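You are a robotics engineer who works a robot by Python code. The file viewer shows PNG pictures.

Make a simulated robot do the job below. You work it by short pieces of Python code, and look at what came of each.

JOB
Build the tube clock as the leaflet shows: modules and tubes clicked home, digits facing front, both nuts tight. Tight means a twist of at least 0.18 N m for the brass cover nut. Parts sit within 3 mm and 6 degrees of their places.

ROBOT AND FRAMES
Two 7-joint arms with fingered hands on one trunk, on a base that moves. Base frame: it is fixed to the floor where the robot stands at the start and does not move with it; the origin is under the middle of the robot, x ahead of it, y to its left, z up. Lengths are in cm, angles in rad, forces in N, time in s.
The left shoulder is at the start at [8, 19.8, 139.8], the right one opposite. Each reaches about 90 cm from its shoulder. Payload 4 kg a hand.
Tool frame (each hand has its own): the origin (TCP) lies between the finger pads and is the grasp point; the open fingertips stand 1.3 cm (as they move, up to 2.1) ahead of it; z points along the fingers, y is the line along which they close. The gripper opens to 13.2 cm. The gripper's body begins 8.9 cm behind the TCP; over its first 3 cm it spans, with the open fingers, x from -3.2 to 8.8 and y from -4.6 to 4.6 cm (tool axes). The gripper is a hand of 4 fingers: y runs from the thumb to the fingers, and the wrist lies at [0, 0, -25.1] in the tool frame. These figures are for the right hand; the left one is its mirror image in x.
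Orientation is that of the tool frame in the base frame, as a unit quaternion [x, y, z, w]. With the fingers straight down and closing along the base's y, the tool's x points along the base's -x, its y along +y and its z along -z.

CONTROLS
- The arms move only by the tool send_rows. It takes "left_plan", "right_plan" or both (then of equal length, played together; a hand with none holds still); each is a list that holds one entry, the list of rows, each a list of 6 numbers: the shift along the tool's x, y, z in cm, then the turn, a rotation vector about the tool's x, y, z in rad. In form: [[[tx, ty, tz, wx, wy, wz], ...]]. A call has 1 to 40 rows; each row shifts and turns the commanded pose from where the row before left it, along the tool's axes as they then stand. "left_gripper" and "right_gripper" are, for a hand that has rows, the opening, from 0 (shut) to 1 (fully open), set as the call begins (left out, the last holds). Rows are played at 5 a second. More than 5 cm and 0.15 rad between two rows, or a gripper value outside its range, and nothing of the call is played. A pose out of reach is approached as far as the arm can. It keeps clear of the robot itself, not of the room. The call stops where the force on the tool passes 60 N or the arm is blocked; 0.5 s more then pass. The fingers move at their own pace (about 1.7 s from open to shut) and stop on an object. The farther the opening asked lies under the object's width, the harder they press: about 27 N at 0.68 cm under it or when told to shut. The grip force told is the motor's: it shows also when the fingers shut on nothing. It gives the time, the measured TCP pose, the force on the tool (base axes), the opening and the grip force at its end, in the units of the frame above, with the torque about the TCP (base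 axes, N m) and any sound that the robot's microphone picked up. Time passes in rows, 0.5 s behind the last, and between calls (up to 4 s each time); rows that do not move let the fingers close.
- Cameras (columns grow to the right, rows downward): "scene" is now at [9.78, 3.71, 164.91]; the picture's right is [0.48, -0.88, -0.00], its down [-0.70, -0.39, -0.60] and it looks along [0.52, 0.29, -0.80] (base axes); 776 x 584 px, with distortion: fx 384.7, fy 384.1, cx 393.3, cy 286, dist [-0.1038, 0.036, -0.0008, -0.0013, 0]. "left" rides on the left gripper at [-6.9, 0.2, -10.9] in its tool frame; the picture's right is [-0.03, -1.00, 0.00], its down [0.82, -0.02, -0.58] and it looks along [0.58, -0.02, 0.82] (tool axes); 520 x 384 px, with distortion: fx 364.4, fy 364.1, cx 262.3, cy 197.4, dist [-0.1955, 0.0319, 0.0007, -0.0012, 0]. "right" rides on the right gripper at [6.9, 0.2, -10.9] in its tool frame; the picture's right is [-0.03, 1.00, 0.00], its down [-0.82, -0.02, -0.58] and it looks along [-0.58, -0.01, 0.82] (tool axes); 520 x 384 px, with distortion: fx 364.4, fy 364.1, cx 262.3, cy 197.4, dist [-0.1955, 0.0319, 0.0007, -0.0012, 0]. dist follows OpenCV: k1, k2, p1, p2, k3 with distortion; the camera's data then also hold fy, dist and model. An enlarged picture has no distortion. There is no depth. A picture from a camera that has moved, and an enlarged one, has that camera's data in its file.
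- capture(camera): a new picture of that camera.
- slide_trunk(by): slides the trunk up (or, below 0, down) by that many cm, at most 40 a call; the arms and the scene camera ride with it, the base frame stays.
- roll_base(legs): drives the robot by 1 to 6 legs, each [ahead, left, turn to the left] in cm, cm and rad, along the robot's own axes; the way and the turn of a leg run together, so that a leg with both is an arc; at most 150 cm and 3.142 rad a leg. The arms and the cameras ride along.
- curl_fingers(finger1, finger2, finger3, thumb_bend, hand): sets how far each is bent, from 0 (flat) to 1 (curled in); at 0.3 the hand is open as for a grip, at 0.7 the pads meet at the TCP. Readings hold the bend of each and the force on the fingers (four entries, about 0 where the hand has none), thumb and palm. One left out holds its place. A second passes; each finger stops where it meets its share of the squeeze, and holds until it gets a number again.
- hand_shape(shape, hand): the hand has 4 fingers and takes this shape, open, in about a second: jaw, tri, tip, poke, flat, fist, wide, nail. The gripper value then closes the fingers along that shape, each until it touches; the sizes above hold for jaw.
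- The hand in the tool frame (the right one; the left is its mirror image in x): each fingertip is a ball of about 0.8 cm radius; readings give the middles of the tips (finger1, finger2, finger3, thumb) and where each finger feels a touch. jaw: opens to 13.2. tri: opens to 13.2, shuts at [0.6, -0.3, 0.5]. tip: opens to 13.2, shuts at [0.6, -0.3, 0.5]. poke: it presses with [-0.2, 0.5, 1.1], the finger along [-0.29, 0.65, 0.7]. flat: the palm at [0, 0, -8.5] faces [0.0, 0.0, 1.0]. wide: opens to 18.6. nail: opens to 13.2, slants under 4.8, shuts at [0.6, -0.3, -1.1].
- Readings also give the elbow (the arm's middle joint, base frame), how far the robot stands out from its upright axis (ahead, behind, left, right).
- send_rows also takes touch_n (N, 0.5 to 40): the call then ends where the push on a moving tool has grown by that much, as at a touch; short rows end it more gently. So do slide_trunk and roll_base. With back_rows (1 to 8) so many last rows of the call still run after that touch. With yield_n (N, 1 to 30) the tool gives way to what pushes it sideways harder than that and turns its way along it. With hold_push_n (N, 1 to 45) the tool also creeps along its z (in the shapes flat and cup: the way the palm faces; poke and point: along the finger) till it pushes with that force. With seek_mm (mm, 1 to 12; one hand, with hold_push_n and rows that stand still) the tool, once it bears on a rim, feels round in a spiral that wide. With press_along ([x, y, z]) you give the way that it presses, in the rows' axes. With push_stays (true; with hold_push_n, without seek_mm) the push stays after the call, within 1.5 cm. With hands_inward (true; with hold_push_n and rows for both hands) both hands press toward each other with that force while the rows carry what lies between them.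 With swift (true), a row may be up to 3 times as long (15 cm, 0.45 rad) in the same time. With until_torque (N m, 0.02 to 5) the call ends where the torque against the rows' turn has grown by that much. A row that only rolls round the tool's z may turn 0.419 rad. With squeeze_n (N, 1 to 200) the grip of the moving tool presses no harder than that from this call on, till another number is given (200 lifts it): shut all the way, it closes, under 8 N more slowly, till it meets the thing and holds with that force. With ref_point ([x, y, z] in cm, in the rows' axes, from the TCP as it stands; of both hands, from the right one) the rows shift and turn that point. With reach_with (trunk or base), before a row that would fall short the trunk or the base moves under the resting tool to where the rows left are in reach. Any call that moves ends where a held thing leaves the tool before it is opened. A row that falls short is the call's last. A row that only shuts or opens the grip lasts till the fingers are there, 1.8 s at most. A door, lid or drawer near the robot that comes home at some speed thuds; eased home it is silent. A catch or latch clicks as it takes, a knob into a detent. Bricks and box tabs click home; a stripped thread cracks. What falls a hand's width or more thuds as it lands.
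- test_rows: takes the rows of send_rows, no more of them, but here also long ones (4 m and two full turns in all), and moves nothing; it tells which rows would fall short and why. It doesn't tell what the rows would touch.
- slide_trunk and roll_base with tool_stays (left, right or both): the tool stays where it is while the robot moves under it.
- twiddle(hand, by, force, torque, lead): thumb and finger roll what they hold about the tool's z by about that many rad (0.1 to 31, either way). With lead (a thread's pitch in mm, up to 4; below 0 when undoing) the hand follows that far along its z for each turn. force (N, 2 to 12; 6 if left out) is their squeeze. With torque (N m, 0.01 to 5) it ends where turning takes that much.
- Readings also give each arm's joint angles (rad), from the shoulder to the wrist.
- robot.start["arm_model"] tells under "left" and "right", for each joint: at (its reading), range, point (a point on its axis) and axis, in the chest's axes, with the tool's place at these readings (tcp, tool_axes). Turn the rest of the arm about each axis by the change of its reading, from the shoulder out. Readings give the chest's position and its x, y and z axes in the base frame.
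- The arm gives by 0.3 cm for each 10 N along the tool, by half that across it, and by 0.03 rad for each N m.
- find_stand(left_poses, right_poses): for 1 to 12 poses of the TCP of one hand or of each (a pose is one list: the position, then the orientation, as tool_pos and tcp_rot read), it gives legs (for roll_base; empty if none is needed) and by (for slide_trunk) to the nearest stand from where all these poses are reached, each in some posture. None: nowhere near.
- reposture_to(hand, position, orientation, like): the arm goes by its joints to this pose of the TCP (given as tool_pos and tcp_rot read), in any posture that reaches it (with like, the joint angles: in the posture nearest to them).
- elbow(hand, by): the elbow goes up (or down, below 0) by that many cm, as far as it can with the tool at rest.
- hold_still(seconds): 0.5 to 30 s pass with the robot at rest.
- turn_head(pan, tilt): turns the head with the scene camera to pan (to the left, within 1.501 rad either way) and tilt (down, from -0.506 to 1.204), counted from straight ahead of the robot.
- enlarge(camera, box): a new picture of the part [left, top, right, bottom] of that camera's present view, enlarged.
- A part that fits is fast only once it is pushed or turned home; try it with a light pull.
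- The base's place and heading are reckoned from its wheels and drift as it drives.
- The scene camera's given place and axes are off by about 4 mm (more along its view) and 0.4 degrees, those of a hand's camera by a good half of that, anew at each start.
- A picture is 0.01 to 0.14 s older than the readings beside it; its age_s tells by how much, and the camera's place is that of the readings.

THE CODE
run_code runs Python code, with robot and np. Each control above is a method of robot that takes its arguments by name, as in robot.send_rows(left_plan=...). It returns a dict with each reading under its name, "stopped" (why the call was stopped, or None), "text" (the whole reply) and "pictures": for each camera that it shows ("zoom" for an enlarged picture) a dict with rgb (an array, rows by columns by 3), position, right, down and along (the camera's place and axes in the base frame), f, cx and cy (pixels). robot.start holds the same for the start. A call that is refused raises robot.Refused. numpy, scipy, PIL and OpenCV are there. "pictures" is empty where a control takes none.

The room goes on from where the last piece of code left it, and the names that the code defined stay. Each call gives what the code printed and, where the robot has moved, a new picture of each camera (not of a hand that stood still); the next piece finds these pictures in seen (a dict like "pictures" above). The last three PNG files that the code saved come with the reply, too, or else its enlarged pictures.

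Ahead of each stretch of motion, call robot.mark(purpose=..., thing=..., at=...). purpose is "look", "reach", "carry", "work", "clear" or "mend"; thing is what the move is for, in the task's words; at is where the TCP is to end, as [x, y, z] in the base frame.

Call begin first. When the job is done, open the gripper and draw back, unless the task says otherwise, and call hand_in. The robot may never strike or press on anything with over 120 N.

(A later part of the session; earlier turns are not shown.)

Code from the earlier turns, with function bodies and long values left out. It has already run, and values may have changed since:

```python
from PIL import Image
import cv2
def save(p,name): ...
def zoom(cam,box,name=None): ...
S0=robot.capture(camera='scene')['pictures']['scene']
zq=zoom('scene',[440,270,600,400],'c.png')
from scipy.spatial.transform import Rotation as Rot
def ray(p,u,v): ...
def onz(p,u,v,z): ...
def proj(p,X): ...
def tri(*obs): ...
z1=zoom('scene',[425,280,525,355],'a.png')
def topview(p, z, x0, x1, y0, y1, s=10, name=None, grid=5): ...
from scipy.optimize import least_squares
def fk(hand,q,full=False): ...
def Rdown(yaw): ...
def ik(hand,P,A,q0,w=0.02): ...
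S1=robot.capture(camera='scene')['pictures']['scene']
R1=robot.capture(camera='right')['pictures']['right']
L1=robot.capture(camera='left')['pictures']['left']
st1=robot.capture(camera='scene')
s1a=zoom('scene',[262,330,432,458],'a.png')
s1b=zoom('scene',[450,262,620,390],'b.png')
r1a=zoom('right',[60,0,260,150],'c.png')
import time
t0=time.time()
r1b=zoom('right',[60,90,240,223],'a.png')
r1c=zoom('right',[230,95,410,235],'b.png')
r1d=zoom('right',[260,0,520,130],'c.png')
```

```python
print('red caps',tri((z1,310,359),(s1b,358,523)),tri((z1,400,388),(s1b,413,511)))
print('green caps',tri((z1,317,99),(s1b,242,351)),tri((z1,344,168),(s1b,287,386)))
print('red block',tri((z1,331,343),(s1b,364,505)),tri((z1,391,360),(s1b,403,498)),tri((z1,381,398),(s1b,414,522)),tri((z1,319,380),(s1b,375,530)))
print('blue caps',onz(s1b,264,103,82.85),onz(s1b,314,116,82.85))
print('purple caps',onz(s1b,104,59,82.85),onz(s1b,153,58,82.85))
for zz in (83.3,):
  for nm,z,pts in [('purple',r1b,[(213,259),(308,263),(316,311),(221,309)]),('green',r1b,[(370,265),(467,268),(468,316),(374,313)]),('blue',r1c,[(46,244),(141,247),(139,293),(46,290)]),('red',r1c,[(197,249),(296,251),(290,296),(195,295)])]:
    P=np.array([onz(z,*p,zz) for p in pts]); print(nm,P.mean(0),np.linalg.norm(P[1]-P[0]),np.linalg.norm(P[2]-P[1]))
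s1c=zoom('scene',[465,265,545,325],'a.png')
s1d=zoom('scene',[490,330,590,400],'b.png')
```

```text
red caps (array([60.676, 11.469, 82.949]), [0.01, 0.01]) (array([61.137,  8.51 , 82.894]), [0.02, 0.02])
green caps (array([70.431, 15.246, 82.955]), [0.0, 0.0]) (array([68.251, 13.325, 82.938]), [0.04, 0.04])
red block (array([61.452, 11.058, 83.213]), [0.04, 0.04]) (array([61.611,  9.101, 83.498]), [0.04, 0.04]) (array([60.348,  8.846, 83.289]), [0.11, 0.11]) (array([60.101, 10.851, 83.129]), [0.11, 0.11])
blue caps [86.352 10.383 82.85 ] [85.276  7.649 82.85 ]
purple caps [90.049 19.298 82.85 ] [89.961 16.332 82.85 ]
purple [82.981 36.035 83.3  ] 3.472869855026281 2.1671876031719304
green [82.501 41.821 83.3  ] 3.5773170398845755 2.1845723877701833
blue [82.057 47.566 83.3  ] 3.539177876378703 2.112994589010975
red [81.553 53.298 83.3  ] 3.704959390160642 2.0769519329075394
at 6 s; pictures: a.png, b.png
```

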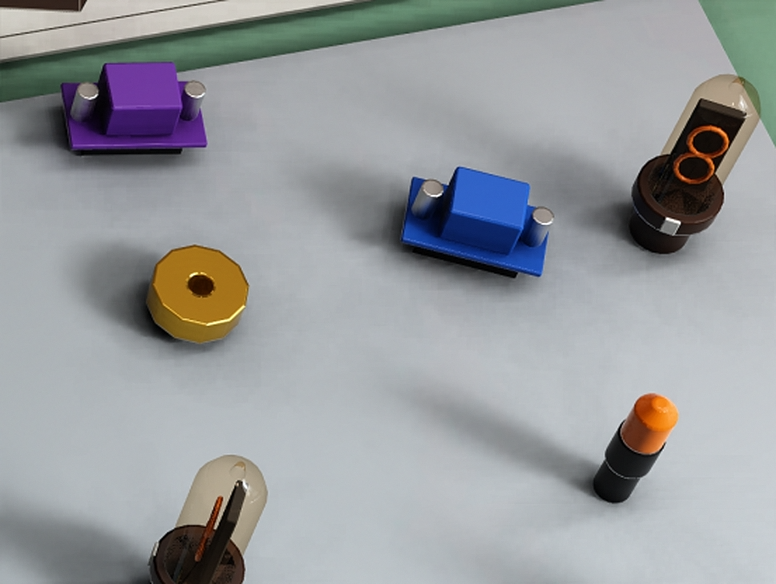

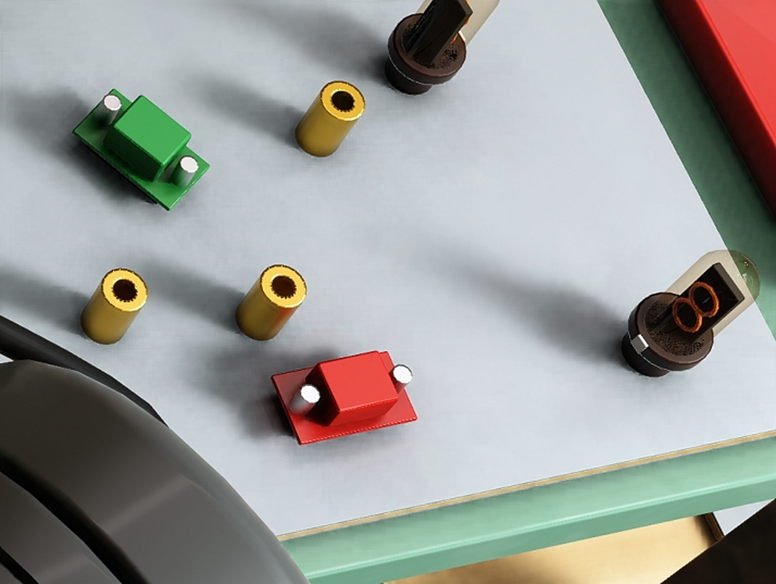

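```python
ST={}
def upd(r):
    for k,v in r.items():
        if k not in('pictures','text'): ST[k]=v
    return r
def pose(hand='right'):
    return np.array(ST[hand+'_tool_pos'],float),Rot.from_quat(ST[hand+'_tcp_rot']).as_matrix()
def yaw_of(A): 
    return float(np.arctan2(-A[1,0]-A[0,1],-A[0,0]+A[1,1]))
def show(r,hand='right'):
    P,A=pose(hand)
    print('t',r.get('clock'),'stop:',r.get('stopped'),'| P',P,'yaw %.3f'%yaw_of(A),'z',A[:,2],'| F',r.get(hand+'_wrist_force'),'T',r.get(hand+'_torque'),'w',r.get(hand+'_width'),'g',r.get(hand+'_gripper_force'),'ff',r.get(hand+'_finger forces'))
    print('   tips',r.get(hand+'_fingertips'),'q',r.get(hand+'_joint angles'),'chest',r.get('chest position'))
    known=('clock','left_','right_','trunk','robot x','stands out','chest','head pan')
    ex=[l for l in r['text'].split('\n') if not l.startswith(known) or 'touch' in l]
    if ex: print('   >>',ex)
robot.mark(purpose='reach',thing='red module',at=[60.9,10.0,82.9])
r=upd(robot.hand_shape(shape='tip',hand='right'))
print(r['text'])
```

```text
clock: 6.5
left_tool_pos: [55.33, 82.78, 102.24]
left_tcp_rot: [-0.072, 0.997, 0.0, -0.001]
left_wrist_force: [0.7, 0.3, -0.2]
left_torque: [0.0, 0.01, 0.04]
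left_width: 13.19
left_gripper_force: 0.1
left_shape: jaw
left_bend: [0.3, 0.3, 0.3, 0.3]
left_finger forces: [0.0, 0.0, 0.1, 0.0, 0.0, 0.1]
left_fingertips: [[-1.75, 7.45, 0.53], [1.82, 7.47, 0.51], [1.79, -7.43, 0.53], [-1.77, -7.4, 0.47]]
left_joint angles: [0.449, -0.696, 1.517, 1.189, 1.136, -2.688, 2.258]
left_elbow: [31.04, 66.32, 117.79]
right_tool_pos: [68.56, 46.09, 102.2]
right_tcp_rot: [-0.074, 0.997, -0.001, -0.001]
right_wrist_force: [-0.3, 0.3, 0.0]
right_torque: [0.0, -0.01, 0.01]
right_width: 13.21
right_gripper_force: 0.1
right_shape: tip
right_bend: [0.3, 0.3, 0.3, 0.3]
right_finger forces: [0.0, 0.1, 0.0, 0.1, 0.0, 0.1]
right_fingertips: [[1.81, 7.4, 0.43], [-1.74, 7.39, 0.59], [-1.78, -7.45, 0.41], [1.8, -7.4, 0.55]]
right_joint angles: [-0.393, -0.22, 1.168, 1.114, 1.836, 2.871, 0.658]
right_elbow: [43.9, 31.33, 116.34]
trunk travel left (down, up): [-80.3, 3.7]
robot x, y, heading: [22.46, 43.35, 0.144]
stands out: [51.9, 27.5, 42.5, 28.6]
chest position: [22.95, 43.52, 139.43]
chest axes: [[0.9893, 0.1456, -0.0016], [-0.1456, 0.9893, -0.0006], [0.0014, 0.0008, 1.0]]
head pan, tilt: [-0.202, 0.979]
at 6 s; pictures: scene
```

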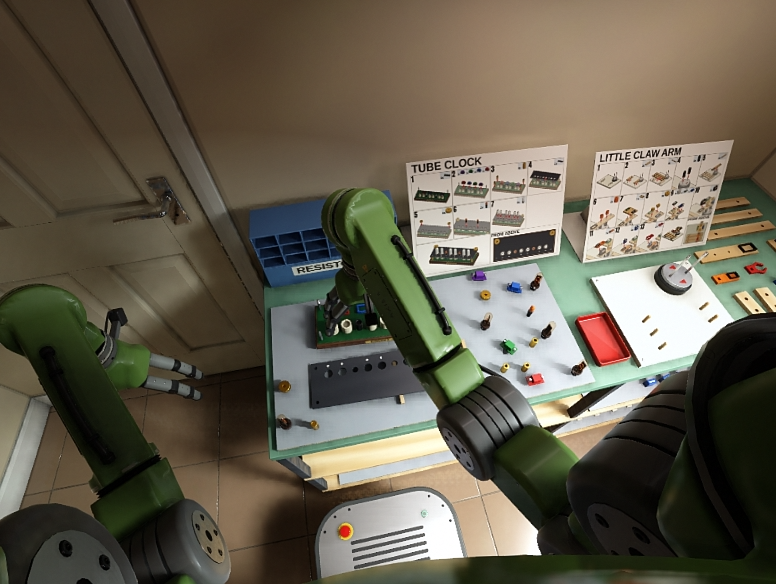

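```python
from scipy.spatial.transform import Slerp
def make_rows(P0,A0,wps,vmax=4.0,wmax=0.14,rnd=3.0,nmin=2,ease=True):
    """wps: list of (P,A). polyline with rounded corners, eased; returns rows, poses"""
    Ps=[np.array(P0,float)]+[np.array(w[0],float) for w in wps]; As=[A0]+[w[1] for w in wps]
    # dense polyline in (position, knot parameter)
    pts=[np.r_[Ps[0],0]]
    K=[np.r_[p,i] for i,p in enumerate(Ps)]
    for i in range(1,len(K)-1):
        la=np.linalg.norm(Ps[i]-Ps[i-1]);lb=np.linalg.norm(Ps[i+1]-Ps[i])
        ra=min(rnd,la*0.5);rb=min(rnd,lb*0.5)
        a=K[i]+(K[i-1]-K[i])*(ra/la if la>1e-6 else 0);b=K[i]+(K[i+1]-K[i])*(rb/lb if lb>1e-6 else 0)
        pts+=list(np.linspace(pts[-1],a,30)[1:])
        pts+=[(1-t)**2*a+2*t*(1-t)*K[i]+t*t*b for t in np.linspace(0,1,20)[1:]]
    pts+=list(np.linspace(pts[-1],K[-1],30)[1:]); pts=np.array(pts)
    sl=Slerp(np.arange(len(As)),Rot.from_matrix(np.array(As)))
    RR=sl(np.clip(pts[:,3],0,len(As)-1))
    dl=np.linalg.norm(np.diff(pts[:,:3],axis=0),axis=1)/vmax; dr=(RR[:-1].inv()*RR[1:]).magnitude()/wmax
    cum=np.r_[0,np.cumsum(np.maximum(dl,dr)+1e-9)]
    T=cum[-1]
    n=max(nmin,int(np.ceil(T+(1.6 if ease else 0))))
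    w=np.ones(n)
    if ease and n>=4: w[0]=w[-1]=0.4; w[1]=w[-2]=0.8
    elif ease and n==3: w[0]=w[-1]=0.6
    while T/w.sum()>1.0: w=np.r_[w[:len(w)//2],1,w[len(w)//2:]]
    s=np.cumsum(w)/w.sum()*T
    Q=np.array([np.interp(s,cum,pts[:,j]) for j in range(4)]).T
    Rq=sl(np.clip(Q[:,3],0,len(As)-1)).as_matrix()
    rows=[];p=Ps[0];a=A0
    for q,rq in zip(Q,Rq):
        rows.append([float(x) for x in np.r_[a.T@(q[:3]-p),Rot.from_matrix(a.T@rq).as_rotvec()]]); p=q[:3];a=rq
    return rows,list(zip(Q[:,:3],Rq))
def go(wps,hand='right',grip=None,vmax=4.0,wmax=0.14,rnd=3.0,nmin=2,still=0,test=False,ease=True,quiet=False,**kw):
    P,A=pose(hand)
    wps=[(np.array(p,float),Rdown(a) if np.isscalar(a) else a) for p,a in wps]
    rows,_=make_rows(P,A,wps,vmax,wmax,rnd,nmin,ease)
    rows+=[[0.]*6]*still
    if test:
        return robot.test_rows(**{hand+'_plan':[rows]})['text'],len(rows)
    args={hand+'_plan':[rows]}; 
    if grip is not None: args[hand+'_gripper']=float(np.clip(grip/13.2,0,1))
    r=upd(robot.send_rows(**args,**kw))
    if not quiet: show(r,hand)
    return r
psi=0.154+np.pi/2
print(go([([60.9,10.0,100.5],psi)],test=True))
```

```text
("right hand would fall short: row 8, 9, 10, 11, 12, 13 (row 8: the arm would meet the robot's body; short by 3.0 cm and 0.14 rad; another posture of the arm reaches the last pose; with reach_with the robot looks for a place from which the rows are in reach)\nright fingertips at the last pose, as now bent (base frame): [[53.7, 7.0, 99.9], [53.1, 10.6, 99.9], [67.8, 12.8, 100.0], [68.3, 9.3, 99.9]]", 13)
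at 6 s; pictures: scene
```

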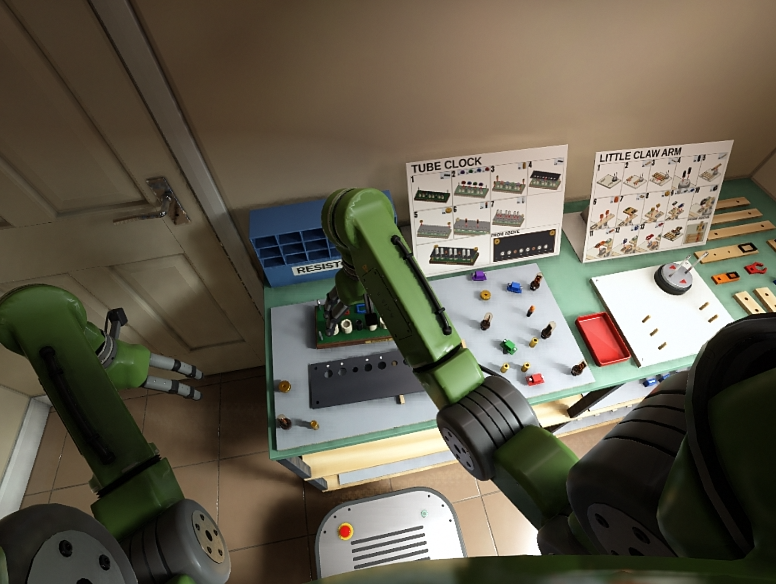

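```python
def tst(wps,hand='right'):
    t,n=go(wps,hand=hand,test=True); return t.split('\n')[0][:230],n
for z in (96,93,90,87,83):
    print(z,tst([([66,25,max(z,95)],psi*0.7),([60.9,10.0,max(z,93)],psi),([60.9,10.0,z],psi)]))
for z in (96,93,90,87,84):
    print('tube near',z,tst([([62,30,max(z,93)],1.0),([58.5,26.5,z],1.2)]))
for z in (96,93,90,87,84):
    print('tube right',z,tst([([68,20,max(z,93)],1.0),([60.5,-1,z],1.2)]))
print('purple',tst([([80,25,95],1.0),([90,17.8,88],1.54),([90,17.8,82.8],1.54)]))
print('red frame',tst([([81.5,53.3,92],1.65),([81.5,53.3,84.5],1.65)]))
print(robot.find_stand(right_poses=[[90,17.8,82.8]+list(Rot.from_matrix(Rdown(1.54)).as_quat()),[81.5,53.3,84.5]+list(Rot.from_matrix(Rdown(1.65)).as_quat()),[60.9,10,90]+list(Rot.from_matrix(Rdown(psi)).as_quat())])['text'])
```

```text
96 ('every row is in reach', 14)
93 ('every row is in reach', 14)
90 ('every row is in reach', 15)
87 ('every row is in reach', 15)
83 ('every row is in reach', 16)
tube near 96 ('every row is in reach', 10)
tube near 93 ('every row is in reach', 10)
tube near 90 ('every row is in reach', 10)
tube near 87 ('every row is in reach', 10)
tube near 84 ('every row is in reach', 11)
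tube right 96 ('every row is in reach', 14)
tube right 93 ('every row is in reach', 15)
tube right 90 ('every row is in reach', 15)
tube right 87 ('every row is in reach', 15)
tube right 84 ('every row is in reach', 15)
purple ('right hand would fall short: row 14 (row 14: the arm is stretched; short by 0.4 cm and 0.0 rad; the last pose is in reach with the trunk moved by -15.0 cm; with reach_with the robot looks for a place from which the rows are in rea', 14)
red frame ('every row is in reach', 15)
legs: []
by: -10.0
at 6 s; pictures: scene
```

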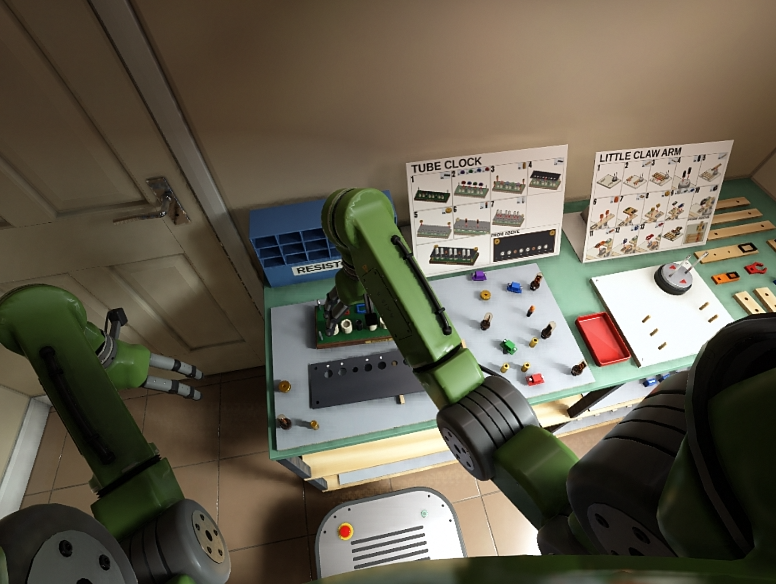

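```python
r=go([([63,19,94],psi*0.8),([60.9,10.0,91.5],psi),([60.9,10.0,88.5],psi)],grip=3.2,rnd=4)
print(r['text'])
V={}
V['a']=r['pictures']
```

```text
t 9.2 stop: None | P [64.33 26.16 96.08] yaw 1.056 z [ 0.003 -0.001 -1.   ] | F [-0.3, -0.1, 0.5] T [0.02, -0.03, -0.04] w 3.16 g 0.1 ff [0.0, 0.1, 0.0, 0.1, 0.0, 0.0]
   tips [[1.85, 2.36, 0.48], [-1.79, 2.42, 0.51], [-1.81, -2.38, 0.51], [1.77, -2.45, 0.52]] q [0.113, -0.73, 1.288, 1.344, 2.203, 2.438, -0.389] chest [22.9, 43.5, 139.66]
   >> ["right hand out of reach, approached as far as the arm can: row 8 (row 8: the arm would meet the robot's body; short by 2.3 cm and 0.087 rad)", "right joints allow a turn about the tool's z of: [3.665, -0.349]"]
clock: 9.2
left_tool_pos: [55.35, 82.74, 102.25]
left_tcp_rot: [-0.072, 0.997, 0.001, -0.001]
left_wrist_force: [-0.6, 0.5, 1.6]
left_torque: [-0.03, 0.02, 0.02]
left_width: 13.19
left_gripper_force: 0.1
left_shape: jaw
left_bend: [0.3, 0.3, 0.3, 0.3]
left_finger forces: [0.0, 0.0, 0.0, 0.0, 0.1, 0.0]
left_fingertips: [[-1.75, 7.45, 0.53], [1.82, 7.47, 0.51], [1.79, -7.43, 0.53], [-1.77, -7.4, 0.47]]
left_joint angles: [0.447, -0.689, 1.503, 1.192, 1.131, -2.681, 2.253]
left_elbow: [30.59, 66.43, 118.03]
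right_tool_pos: [64.33, 26.16, 96.08]
right_tcp_rot: [-0.504, 0.864, -0.001, 0.001]
right_wrist_force: [-0.3, -0.1, 0.5]
right_torque: [0.02, -0.03, -0.04]
right_width: 3.16
right_gripper_force: 0.1
right_shape: tip
right_bend: [0.6, 0.6, 0.6, 0.6]
right_finger forces: [0.0, 0.1, 0.0, 0.1, 0.0, 0.0]
right_fingertips: [[1.85, 2.36, 0.48], [-1.79, 2.42, 0.51], [-1.81, -2.38, 0.51], [1.77, -2.45, 0.52]]
right_joint angles: [0.113, -0.73, 1.288, 1.344, 2.203, 2.438, -0.389]
right_elbow: [34.03, 25.22, 114.97]
right hand out of reach, approached as far as the arm can: row 8 (row 8: the arm would meet the robot's body; short by 2.3 cm and 0.087 rad)
right joints allow a turn about the tool's z of: [3.665, -0.349]
trunk travel left (down, up): [-80.3, 3.7]
robot x, y, heading: [22.46, 43.35, 0.144]
stands out: [47.5, 27.5, 42.5, 31.2]
chest position: [22.9, 43.5, 139.66]
chest axes: [[0.9893, 0.1456, -0.0011], [-0.1456, 0.9893, -0.0002], [0.0011, 0.0004, 1.0]]
head pan, tilt: [-0.202, 0.979]
at 9 s; pictures: scene, right
```

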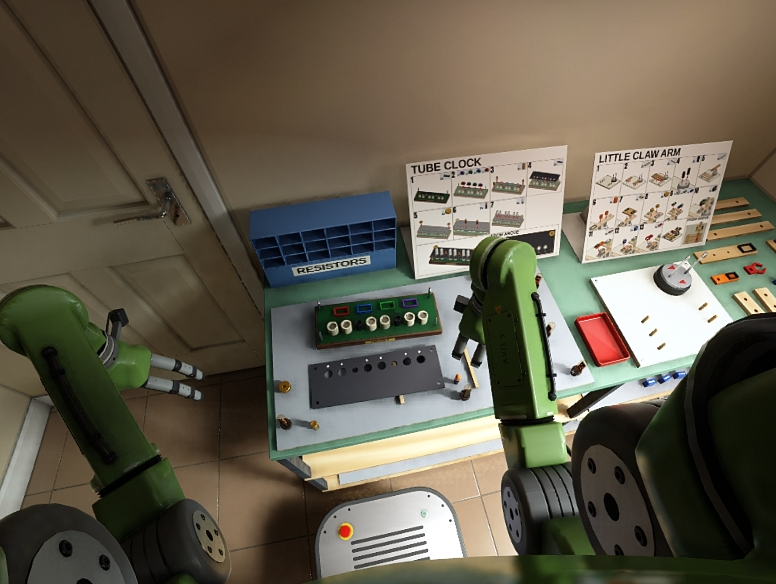

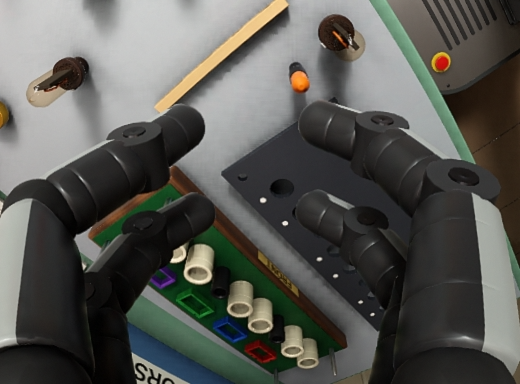

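```python
s2a=zoom('scene',[305,280,445,385],'a.png')
r2a=zoom('right',[130,220,360,384],'b.png')
s2b=zoom('scene',[430,280,530,400],'c.png')
```

```text
at 9 s; pictures: a.png, b.png, c.png
```

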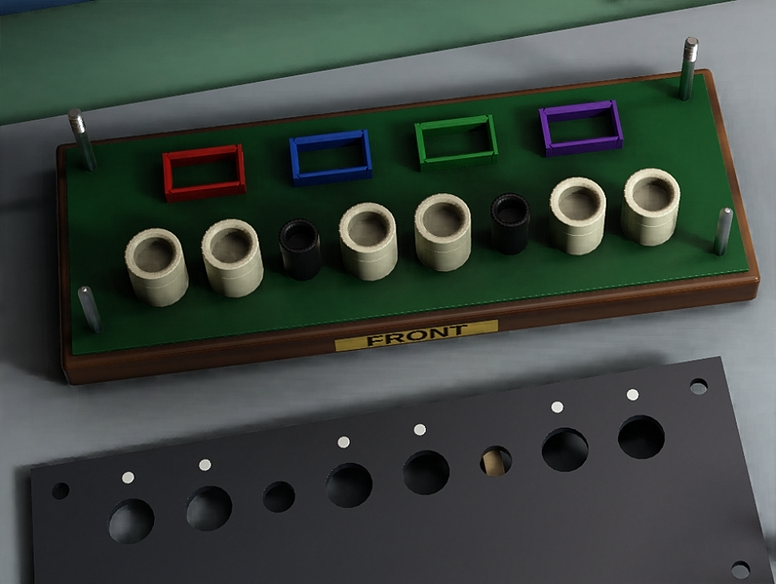

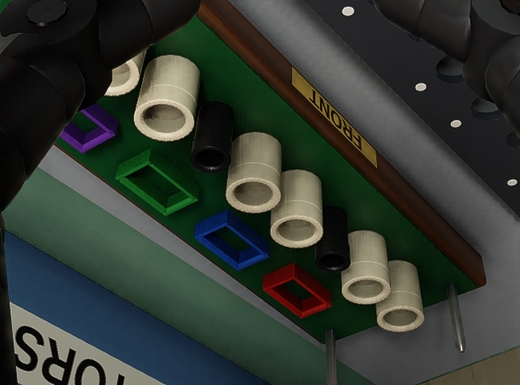

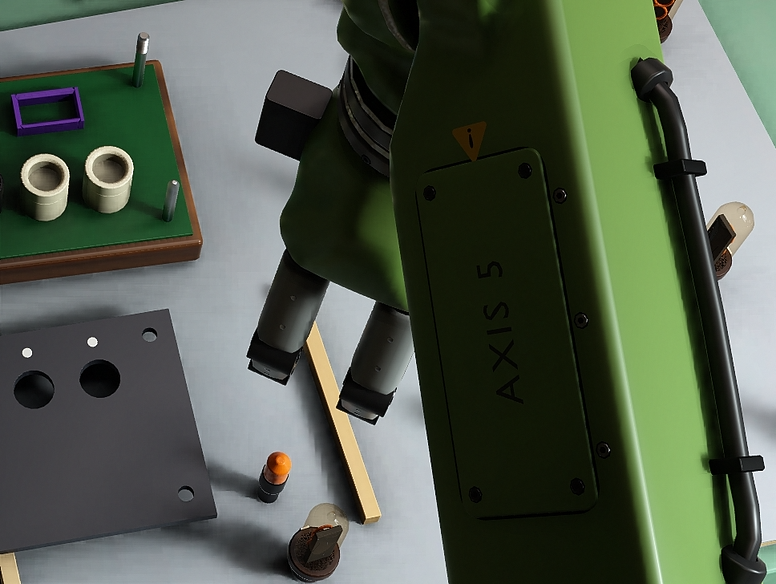

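```python
s2c=zoom('scene',[305,288,385,352],'a.png')
s2d=zoom('scene',[370,280,450,344],'b.png')
r2b=zoom('right',[260,0,400,110],'c.png')
```

```text
at 9 s; pictures: a.png, b.png, c.png
```

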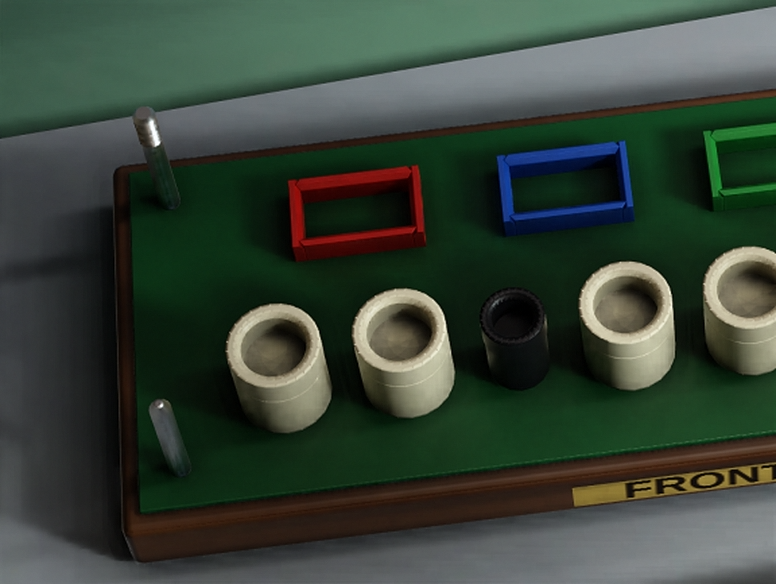

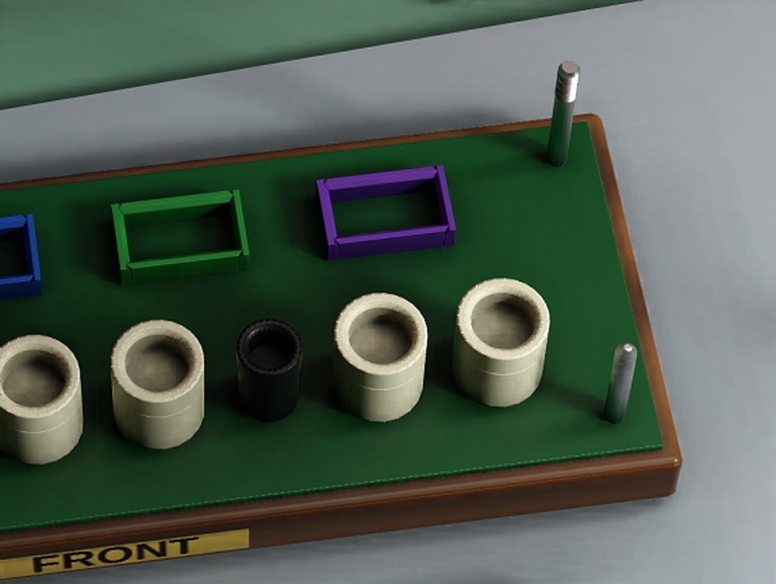

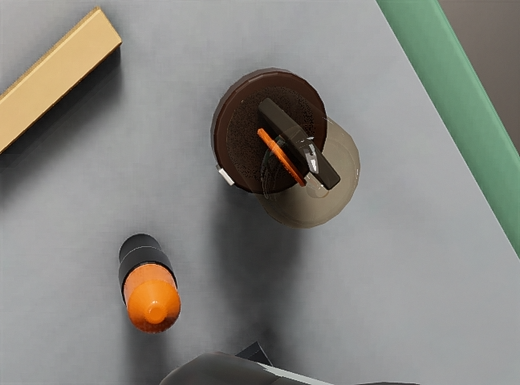

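```python
OBS=[]  # (pic, camtype, name, u, v)
def ob(p,ct,**kw):
    for k,(u,v) in kw.items(): OBS.append((p,ct,k,u,v))
ob(s2c,'S',s1=(275,345),s2=(400,329),s3=(513,315),s4=(626,302),BLt=(145,116),BLf=(172,206),FLt=(160,404),FLf=(182,472),
   fr1a=(289,181),fr1b=(418,165),fr1c=(426,228),fr1d=(294,246),fr2a=(497,156),fr2b=(625,141),fr2c=(635,203),fr2d=(505,219))
ob(s2d,'S',s5=(157,362),s6=(269,347),s7=(380,333),s8=(502,318),BRt=(569,68),BRf=(558,162),FRt=(627,347),FRf=(616,419),
   fr3a=(111,205),fr3b=(240,189),fr3c=(249,253),fr3d=(120,269),fr4a=(316,180),fr4b=(443,165),fr4c=(456,229),fr4d=(327,244))
ob(s2a,'S',d1=(128,477.5),d2=(205,465),d4=(344,442),d5=(420,429.5),d7=(557.5,407),d8=(632.5,395))
ob(r1b,'R',s8=(156,187),s7=(258,190),s6=(351,193),s5=(440,194),FRf=(88,100),BRf=(141,302),fr4c=(212,259),fr4d=(310,263),fr4a=(316,311),fr4b=(221,309),fr3c=(370,265),fr3d=(467,268),fr3a=(468,316),fr3b=(374,313))
ob(r1c,'R',s4=(61,172),s3=(152,174),s2=(239,177),s1=(339,181),FLf=(416,102),FLt=(448,146),BLf=(371,295),BLt=(399,366),fr2c=(46,244),fr2d=(141,247),fr2a=(139,293),fr2b=(46,290),fr1c=(197,249),fr1d=(296,251),fr1a=(290,296),fr1b=(195,295))
ob(r1a,'R',d8=(210,162.5),d7=(297.5,163.5),d5=(454,165))
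ob(r1d,'R',d4=(25,155.5),d2=(139.5,157),d1=(202,157.5),nutL=(434,83))
ob(s1a,'S',nutL=(115,249))
ob(r2a,'R',s7=(164,119),s6=(212,158),s5=(253,193),s4=(297,230),s2=(366,288),s1=(400,318),FLf=(452,288),FLt=(462,350),d7=(348,11.5),d5=(421,87),d4=(456,123.5),d2=(512,182.5))
ob(r2b,'R',lampAt=(155,313)); ob(s2b,'S',lampAt=(280,460))
CAL={'R':np.zeros(6),'S':np.zeros(6),'L':np.zeros(6)}
def cc(p,ct,cal=None):
    c=(cal or CAL)[ct]; M=np.array([p['right'],p['down'],p['along']],float).T
    U,_,Vt=np.linalg.svd(M); M=U@Vt
    M2=M@Rot.from_rotvec(c[3:]).as_matrix()
    q=dict(p); q['position']=np.array(p['position'])+M@c[:3]; q['right'],q['down'],q['along']=M2.T
    return q
PT={}
def BA(verbose=True):
    from collections import defaultdict
    g=defaultdict(list)
    for o in OBS: g[o[2]].append(o)
    names=[k for k,v in g.items() if len({tuple(np.round(o[0]['position'],0)) for o in v})>1]
    X0=np.array([PT[k] if k in PT else tri(*[(o[0],o[3],o[4]) for o in g[k]])[0] for k in names])
    rows=[(i,o) for i,k in enumerate(names) for o in g[k]]
    cts=['R','S','L']; pr={'R':[.2]*3+[.004]*3,'S':[.4,.4,.6]+[.007]*3,'L':[.2]*3+[.004]*3}
    views=sorted({(o[1],)+tuple(np.round(o[0]['position'],1)) for _,o in rows})
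    vi=np.array([views.index((o[1],)+tuple(np.round(o[0]['position'],1))) for _,o in rows])
    idx=np.array([i for i,_ in rows]); ci=np.array([cts.index(o[1]) for _,o in rows])
    pos=np.array([o[0]['position'] for _,o in rows],float)
    Ms=[];dd=[];sig=[]
    for _,o in rows:
        p=o[0];M=np.array([p['right'],p['down'],p['along']],float).T;U,_,Vt=np.linalg.svd(M);M=U@Vt;Ms.append(M)
        d=np.linalg.solve(np.array([p['right'],p['down'],p['along']],float).T,ray(p,o[3],o[4])[1]);dd.append(d[:2]/d[2]);sig.append(1.2/p['f'])
    Ms=np.array(Ms);dd=np.array(dd);sig=np.array(sig);nv=len(views)
    def f(x):
        c=x[:18].reshape(3,6);vv=x[18:18+6*nv].reshape(nv,6);X=x[18+6*nv:].reshape(-1,3)
        cv=c[ci]+vv[vi]
        loc=np.einsum('nji,nj->ni',Ms,X[idx]-pos)-cv[:,:3]
        loc=Rot.from_rotvec(cv[:,3:]).inv().apply(loc)
        e=(loc[:,:2]/loc[:,2:]-dd)/sig[:,None]
        return np.r_[e.ravel(),(c/np.array([pr[k] for k in cts])).ravel(),(vv/np.array([.03]*3+[.0007]*3)).ravel()]
    x0=np.r_[np.array([CAL[k] for k in cts]).ravel(),np.zeros(6*nv),X0.ravel()]
    s=least_squares(f,x0,loss='soft_l1',f_scale=2,x_scale='jac')
    for j,k in enumerate(cts): CAL[k]=s.x[6*j:6*j+6]
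    for k,X in zip(names,s.x[18+6*nv:].reshape(-1,3)): PT[k]=X
    e=s.fun[:2*len(rows)].reshape(-1,2)
    sd=np.sqrt(np.diag(np.linalg.pinv(s.jac.T@s.jac)))
    if verbose:
        print('rms',np.sqrt((e**2).mean()),'bad',[(o[2],o[1],np.round(x,1)) for (_,o),x in zip(rows,e) if np.abs(x).max()>3])
        for j,k in enumerate(cts[:2]): print(k,np.round(CAL[k],4).tolist(),'sd',np.round(sd[6*j:6*j+6],4).tolist())
BA()
for k,v in PT.items(): print(k,v)
```

```text
rms 0.6120398123909052 bad [('FLf', 'S', array([-0.1, -3.2])), ('FLf', 'R', array([ 0.4, -3.2]))]
R [0.0711, 0.0003, -0.0291, 0.0034, 0.0018, 0.0013] sd [0.1392, 0.1625, 0.1694, 0.0029, 0.0033, 0.0034]
S [0.1151, 0.1494, 0.0344, 0.0067, 0.0015, -0.0005] sd [0.3158, 0.3005, 0.4072, 0.0037, 0.0035, 0.0036]
s1 [75.756 54.985 85.909]
s2 [76.056 51.795 85.84 ]
s3 [75.769 48.841 86.824]
s4 [76.527 46.017 85.864]
BLt [81.582 58.276 87.877]
BLf [81.209 58.142 84.019]
FLt [73.678 57.63  86.925]
FLf [73.609 57.594 83.513]
fr1a [81.469 54.979 84.479]
fr1b [82.016 51.561 84.144]
fr1c [80.451 51.404 83.43 ]
fr1d [79.622 54.817 84.219]
fr2a [82.022 49.421 84.391]
fr2b [82.41  45.98  84.228]
fr2c [81.36  45.808 82.703]
fr2d [80.283 49.248 83.978]
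s5 [76.782 42.818 85.804]
s6 [77.031 39.952 85.853]
s7 [77.29  37.033 85.855]
s8 [77.429 33.89  86.099]
BRf [83.87  31.538 83.382]
FRf [76.011 30.813 83.065]
fr3a [82.537 43.859 84.293]
fr3b [83.121 40.338 83.869]
fr3c [81.094 40.2   83.807]
fr3d [80.955 43.683 83.539]
fr4a [83.105 38.266 84.153]
fr4b [83.4   34.785 84.167]
fr4c [81.442 34.589 83.955]
fr4d [81.116 38.102 84.044]
d1 [67.584 56.332 81.735]
d2 [67.921 53.147 81.854]
d4 [68.489 47.36  82.134]
d5 [68.796 44.17  82.299]
d7 [69.375 38.386 82.589]
d8 [69.681 35.207 82.729]
nutL [62.97  65.595 82.721]
lampAt [62.352 27.533 85.175]
at 9 s; pictures: none, as the robot has not moved
```

```python
for nm,a,b in [('TL',(457,126),(406,162)),('TR',(608,159),(568,145)),('BL',(433,228),(416,279)),('boxTL',(323,139),(249,241)),('boxTR',(437,163),(396,219)),('boxBR',(427,215),(400,267)),('boxBL',(331,190),(270,287))]:
    print(nm,tri((cc(S0,'S'),*a),(cc(S1,'S'),*b)))
for uv in [(0,56),(130,32),(260,8)]: print(onz(cc(s1b,'S'),*uv,80.7))
PIN=np.array([1.8,0,0.5])
def tcp_for(pin,A,off=PIN):
    if np.isscalar(A): A=Rdown(A)
    return np.array(pin,float)-A@off
def pinch(hand='right'):
    P,A=pose(hand); return P+A@(PIN*[1 if hand=='right' else -1,1,1])
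psi=-0.03+np.pi/2
T=tcp_for([90.0,17.8,92],psi); print(T)
print(tst([(T,psi)]))
```

```text
TL (array([106.729,  36.285, 106.719]), [0.05, 0.05])
TR (array([111.944,  -4.899, 107.161]), [0.08, 0.08])
BL (array([91.165, 34.12 , 80.762]), [0.22, 0.22])
boxTL (array([ 89.789,  71.817, 100.81 ]), [0.23, 0.23])
boxTR (array([98.639, 38.69 , 97.424]), [0.92, 0.92])
boxBR (array([95.017, 38.112, 81.28 ]), [0.19, 0.19])
boxBL (array([91.326, 72.82 , 80.197]), [0.01, 0.01])
[92.799 24.691 80.7  ]
[94.213 16.267 80.7  ]
[95.656  7.665 80.7  ]
[90.054 19.599 92.5  ]
('every row is in reach', 9)
at 9 s; pictures: scene
```

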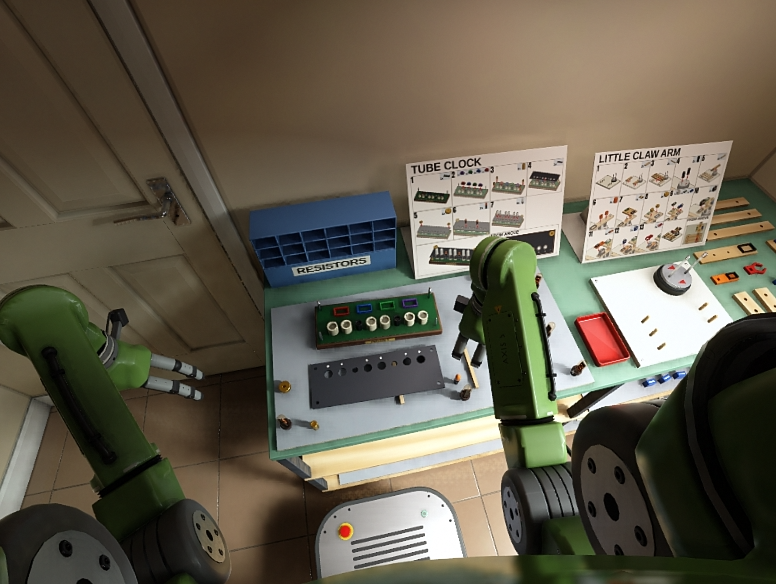

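```python
def intool(p,u,v,x=None,z=None,y=None,PA=None,ct='R'):
    P,A=PA or pose(); o,d=ray(cc(p,ct),u,v); o=A.T@(o-P); d=A.T@d
    if x is not None: return o+d*(x-o[0])/d[0]
    if y is not None: return o+d*(y-o[1])/d[1]
    return o+d*(z-o[2])/d[2]
p=V['a']['right']
for uv in [(133,133),(381,121),(462,177)]: print(intool(p,*uv,x=2.7))
for uv in [(148,221),(368,216)]: print(intool(p,*uv,x=-0.9))
P,A=pose()
for tp in ST['right_fingertips']: print(tp,proj(cc(p,'R'),P+A@np.array(tp)))
zt=zoom('right',[140,80,380,258])
im=zt['rgb'].copy()
def circ3(im,p,C,r,col=(255,255,0),nrm=None):
    C=np.array(C,float)
    n=np.array(nrm,float) if nrm is not None else C-p['position']; n=n/np.linalg.norm(n)
    a=np.cross(n,[0.3,0.9,0.1]);a/=np.linalg.norm(a);b=np.cross(n,a)
    t=np.linspace(0,2*np.pi,60); uv=proj(p,C+r*(np.outer(np.cos(t),a)+np.outer(np.sin(t),b)))
    cv2.polylines(im,[(uv*16).astype(np.int32)],False,col,1,cv2.LINE_AA,4)
for tp in ST['right_fingertips']: circ3(im,cc(zt,'R'),P+A@np.array(tp),0.8)
Image.fromarray(cv2.resize(im,None,fx=2,fy=2,interpolation=cv2.INTER_CUBIC)).save('a.png')
```

```text
Traceback (most recent call last):
  File "code23", line 7, in <module>
    p=V['a']['right']
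      ~~~~~~^^^^^^^^^
KeyError: 'right'
at 9 s; pictures: none, as the robot has not moved
```

```python
print(V['a'].keys())
def cap(c='right'): return robot.capture(camera=c)['pictures'][c]
p=cap()
for uv in [(133,133),(381,121),(462,177)]: print(intool(p,*uv,x=2.7))
for uv in [(148,221),(368,216)]: print(intool(p,*uv,x=-0.9))
P,A=pose()
for tp in ST['right_fingertips']: print(tp,proj(cc(p,'R'),P+A@np.array(tp)))
zt=zoom('right',[140,80,380,258])
im=zt['rgb'].copy()
def circ3(im,p,C,r,col=(255,255,0),nrm=None):
    C=np.array(C,float)
    n=np.array(nrm,float) if nrm is not None else C-p['position']; n=n/np.linalg.norm(n)
    a=np.cross(n,[0.3,0.9,0.1]);a/=np.linalg.norm(a);b=np.cross(n,a)
    t=np.linspace(0,2*np.pi,60); uv=proj(p,C+r*(np.outer(np.cos(t),a)+np.outer(np.sin(t),b)))
    cv2.polylines(im,[(uv*16).astype(np.int32)],False,col,1,cv2.LINE_AA,4)
for tp in ST['right_fingertips']: circ3(im,cc(zt,'R'),P+A@np.array(tp),0.8)
Image.fromarray(cv2.resize(im,None,fx=2,fy=2,interpolation=cv2.INTER_CUBIC)).save('a.png')
M=np.array([p['right'],p['down'],p['along']]).T
print(A.T@(p['position']-P),A.T@M)
```

```text
dict_keys([])
[ 2.7   -3.629 -1.629]
[ 2.7    3.568 -1.268]
[ 2.7    4.634 -4.404]
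[-0.9   -4.049 -1.159]
[-0.9    3.672 -1.175]
[1.85, 2.36, 0.48] [329.258 123.85 ]
[-1.79, 2.42, 0.51] [324.14  208.487]
[-1.81, -2.38, 0.51] [203.646 211.852]
[1.77, -2.45, 0.52] [189.614 129.364]
[  6.887   0.115 -10.985] [[-0.029 -0.816 -0.577]
 [ 1.    -0.024 -0.017]
 [-0.    -0.577  0.817]]
at 9 s; pictures: a.png
```

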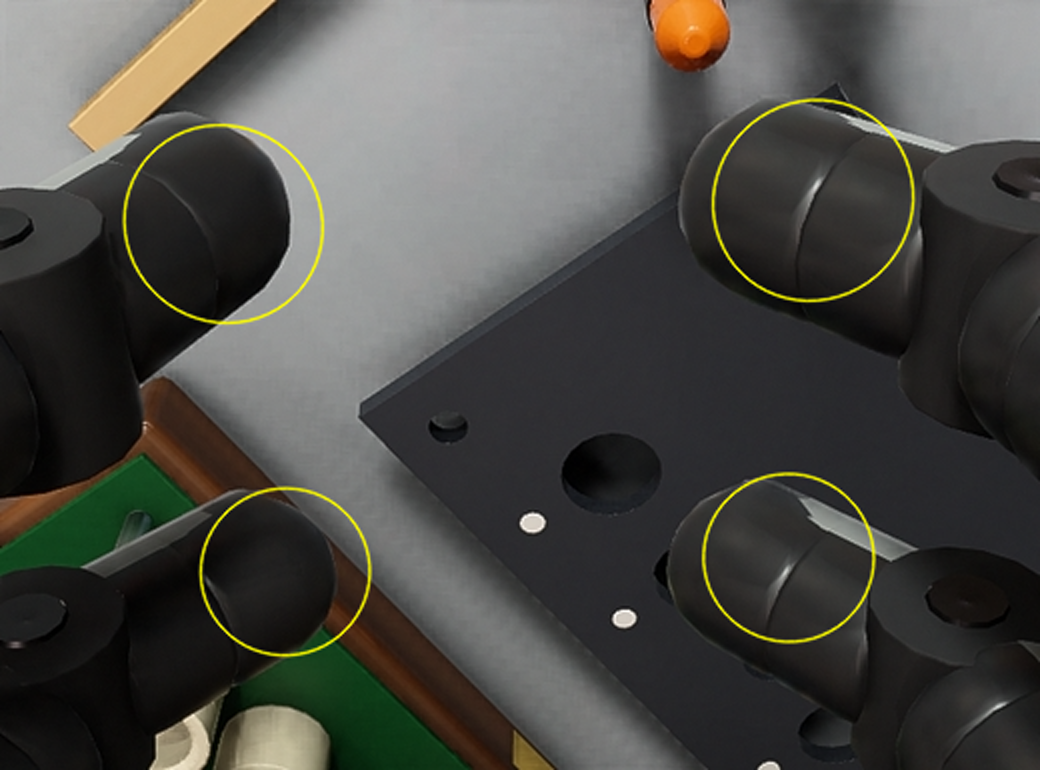

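```python
FIX=[]  # (pic, ct, world point, u, v, sigma_px)
P,A=pose()
for tp,uv in [((1.8,-2.39,.51),(190,212)),((1.8,2.39,.51),(780,198)),((-1.8,-2.39,.51),(251,573)),((-1.8,2.39,.51),(753,564))]:
    FIX.append((zt,'R',P+A@np.array(tp),uv[0]/2,uv[1]/2,4.0))
def BA(verbose=True):
    from collections import defaultdict
    g=defaultdict(list)
    for o in OBS: g[o[2]].append(o)
    names=[k for k,v in g.items() if len({tuple(np.round(o[0]['position'],0)) for o in v})>1]
    X0=np.array([PT[k] if k in PT else tri(*[(o[0],o[3],o[4]) for o in g[k]])[0] for k in names])
    rows=[(i,o) for i,k in enumerate(names) for o in g[k]]
    cts=['R','S','L']; pr={'R':[.2]*3+[.004]*3,'S':[.4,.4,.6]+[.007]*3,'L':[.2]*3+[.004]*3}
    views=sorted({(o[1],)+tuple(np.round(o[0]['position'],1)) for _,o in rows})
    vi=np.array([views.index((o[1],)+tuple(np.round(o[0]['position'],1))) for _,o in rows])
    idx=np.array([i for i,_ in rows]); ci=np.array([cts.index(o[1]) for _,o in rows])
    pos=np.array([o[0]['position'] for _,o in rows],float)
    Ms=[];dd=[];sig=[]
    for _,o in rows:
        p=o[0];M=np.array([p['right'],p['down'],p['along']],float).T;U,_,Vt=np.linalg.svd(M);Ms.append(U@Vt)
        d=np.linalg.solve(M,ray(p,o[3],o[4])[1]);dd.append(d[:2]/d[2]);sig.append(np.hypot(1.2/p['f'],0.0007 if o[1]!='S' else 0))
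    Ms=np.array(Ms);dd=np.array(dd);sig=np.array(sig);nv=len(views)
    def f(x):
        c=x[:18].reshape(3,6);vv=x[18:18+6*nv].reshape(nv,6);X=x[18+6*nv:].reshape(-1,3)
        cv=c[ci]+vv[vi]
        loc=np.einsum('nji,nj->ni',Ms,X[idx]-pos)-cv[:,:3]
        loc=Rot.from_rotvec(cv[:,3:]).inv().apply(loc)
        e=(loc[:,:2]/loc[:,2:]-dd)/sig[:,None]
        cal=dict(zip(cts,c))
        ef=[(proj(cc(p,ct,cal),W)-[u,v])/s for p,ct,W,u,v,s in FIX]
        return np.r_[e.ravel(),np.ravel(ef),(c/np.array([pr[k] for k in cts])).ravel(),(vv/np.array([.04]*3+[.001]*3)).ravel()]
    x0=np.r_[np.array([CAL[k] for k in cts]).ravel(),np.zeros(6*nv),X0.ravel()]
    s=least_squares(f,x0,loss='soft_l1',f_scale=2,x_scale='jac',max_nfev=40)
    for j,k in enumerate(cts): CAL[k]=s.x[6*j:6*j+6]
    for k,X in zip(names,s.x[18+6*nv:].reshape(-1,3)): PT[k]=X
    e=s.fun[:2*len(rows)].reshape(-1,2)
    sd=np.sqrt(np.diag(np.linalg.pinv(s.jac.T@s.jac)))
    if verbose:
        print('rms',np.sqrt((e**2).mean()),'bad',[(o[2],o[1],np.round(x,1)) for (_,o),x in zip(rows,e) if np.abs(x).max()>3],'fix',np.round(s.fun[2*len(rows):2*len(rows)+2*len(FIX)],1))
        for j,k in enumerate(cts[:2]): print(k,np.round(CAL[k],4).tolist(),'sd',np.round(sd[6*j:6*j+6],4).tolist())
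BA()
def mv(wps,**kw):
    t,n=go(wps,hand=kw.get('hand','right'),test=True,**{k:v for k,v in kw.items() if k in('vmax','wmax','rnd','nmin','ease')})
    if not t.startswith('every row is in reach'): raise RuntimeError(t)
    return go(wps,**kw)
robot.mark(purpose='reach',thing='purple module',at=[90.05,19.6,83.2])
r=mv([(tcp_for([89.8,17.8,91.5],psi),psi)],grip=2.8)
r=upd(robot.slide_trunk(by=-5.0)); show(r)
pa=zoom('right',[130,20,390,215],'a.png')
```

```text
rms 0.5588259950632886 bad [('FLf', 'R', array([ 0.5, -3.3]))] fix [ 0.5  1.   0.   0.5  0.4 -0.2  0.4 -0.8]
R [0.3831, 0.0327, 0.0497, 0.0057, -0.0009, 0.0037] sd [0.059, 0.0559, 0.118, 0.0031, 0.0032, 0.0034]
S [-0.0173, 0.1159, -0.1857, 0.005, 0.0009, 0.0024] sd [0.3135, 0.2972, 0.3008, 0.0035, 0.0036, 0.0036]
t 11.5 stop: None | P [89.72 19.37 91.86] yaw 1.537 z [-0.003  0.    -1.   ] | F [0.1, -0.4, -0.1] T [0.01, -0.01, -0.02] w 2.69 g 0.2 ff [0.0, 0.0, 0.0, 0.1, 0.1, 0.0]
   tips [[1.79, 2.23, 0.6], [-1.78, 2.26, 0.61], [-1.76, -2.16, 0.56], [1.78, -2.22, 0.47]] q [0.248, 0.581, 0.517, 0.461, 2.532, 1.899, -0.679] chest [23.04, 43.48, 139.71]
   >> ["right joints allow a turn about the tool's z of: [3.665, -2.443]"]
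t 12.7 stop: None | P [89.65 19.47 86.98] yaw 1.537 z [ 0.  0. -1.] | F [0.7, 0.3, 0.2] T [-0.01, -0.02, 0.02] w 2.69 g 0.0 ff [0.0, 0.0, 0.0, 0.0, 0.0, 0.1]
   tips [[1.79, 2.23, 0.6], [-1.78, 2.26, 0.61], [-1.76, -2.16, 0.56], [1.78, -2.22, 0.47]] q [0.248, 0.583, 0.517, 0.452, 2.541, 1.88, -0.668] chest [23.06, 43.47, 134.86]
at 13 s; pictures: scene, right, left, a.png
```

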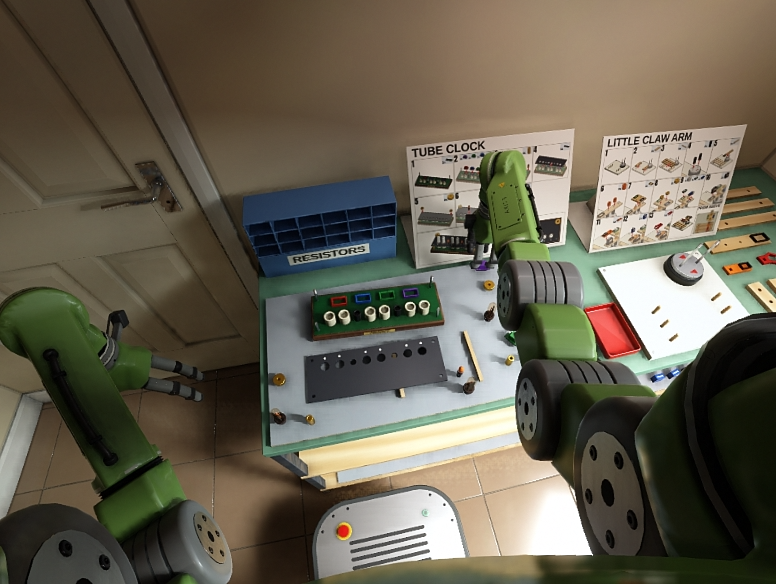

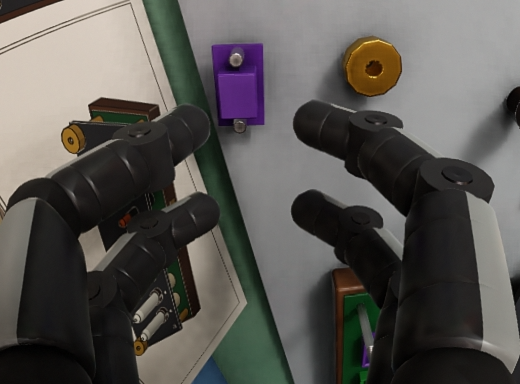

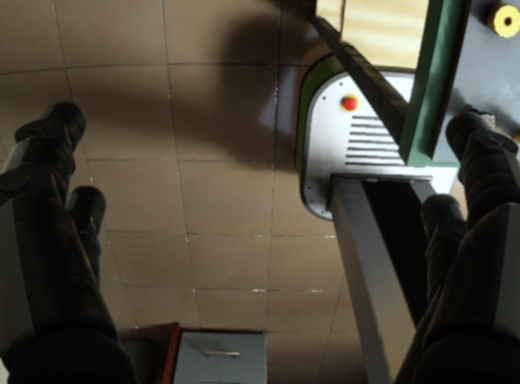

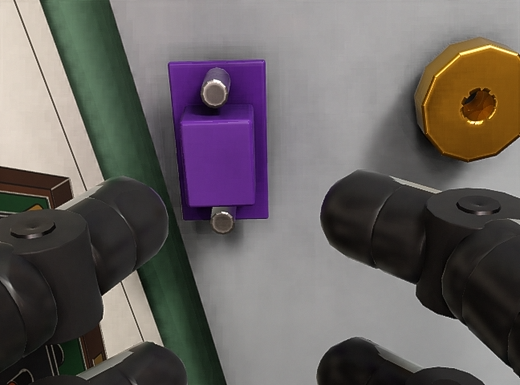

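```python
ob(pa,'R',pcR=(215,92.5),pcL=(222,221),pb_fr=(180,121),pb_nr=(250,119),pb_nl=(254,204),pb_fl=(189,206),pp_nr=(265,60),pp_nl=(269,218),pp_fl=(183,220),nutR=(477,105))
ob(s1c,'S',pcL=(87,89),pcR=(195,88),pb_fl=(108,63),pb_fr=(175,62),pb_nr=(181,93),pb_nl=(112,94),pp_fl=(62,83),pp_nl=(69,147),pp_nr=(207,144),nutR=(201,284))
BA()
for k in ('pcR','pcL','pb_fr','pb_nr','pb_nl','pb_fl','pp_nr','pp_nl','pp_fl','nutR','s1','s8','d1','d8','FLf','FLt'): print(k,PT[k])
print(pinch())
```

```text
rms 0.7566959397677016 bad [('FLf', 'R', array([ 0.4, -3.3])), ('pb_nr', 'S', array([3.9, 2.3])), ('pb_nl', 'S', array([3. , 3.5]))] fix [ 0.5  1.1  0.1  0.4  0.4 -0.2  0.5 -0.9]
R [0.3569, 0.0426, 0.0567, 0.0064, 0.0006, 0.0064] sd [0.0578, 0.0563, 0.1172, 0.0032, 0.0031, 0.0036]
S [0.0723, 0.1558, -0.1973, 0.0048, -0.0001, 0.0056] sd [0.305, 0.2935, 0.2972, 0.0034, 0.0032, 0.0035]
pcR [90.08  16.13  83.087]
pcL [90.239 19.096 83.047]
pb_fr [90.861 16.601 83.314]
pb_nr [89.407 16.627 83.679]
pb_nl [89.48  18.548 83.629]
pb_fl [90.892 18.49  83.403]
pp_nr [88.981 15.781 81.919]
pp_nl [89.127 19.599 81.878]
pp_fl [91.302 19.449 81.956]
nutR [84.208 16.974 82.247]
s1 [75.795 55.298 85.663]
s8 [77.362 34.088 85.82 ]
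d1 [67.572 56.703 81.502]
d8 [69.573 35.457 82.458]
FLf [73.632 57.946 83.236]
FLt [73.724 57.964 86.695]
[89.589 17.671 86.48 ]
at 13 s; pictures: none, as the robot has not moved
```

```python
OBS[:]=[o for o in OBS if o[2] not in('pb_nr','pb_nl')]
psi=-0.0535+np.pi/2
r=mv([(tcp_for([90.16,17.61,85.0],psi),psi),(tcp_for([90.16,17.61,82.9],psi),psi)],vmax=1.6,rnd=1)
print(pinch())
def grip(w,n=1,hand='right',**kw):
    r=upd(robot.send_rows(**{hand+'_plan':[[[0.]*6]*n],hand+'_gripper':float(np.clip(w/13.2,0,1))},**kw)); show(r,hand); return r
pb=zoom('right',[170,60,350,195],'a.png')
```

```text
t 13.9 stop: None | P [90.41 19.37 83.4 ] yaw 1.523 z [-0.001 -0.001 -1.   ] | F [0.0, -0.3, 1.3] T [0.0, -0.01, 0.0] w 2.69 g 0.1 ff [0.0, 0.0, 0.0, 0.1, 0.0, 0.0]
   tips [[1.79, 2.23, 0.6], [-1.78, 2.26, 0.61], [-1.76, -2.16, 0.56], [1.78, -2.22, 0.47]] q [0.246, 0.717, 0.311, 0.398, 2.618, 1.714, -0.578] chest [23.1, 43.47, 134.86]
   >> ["right joints allow a turn about the tool's z of: [3.491, -2.443]"]
[90.323 17.571 82.903]
at 14 s; pictures: scene, right, a.png
```

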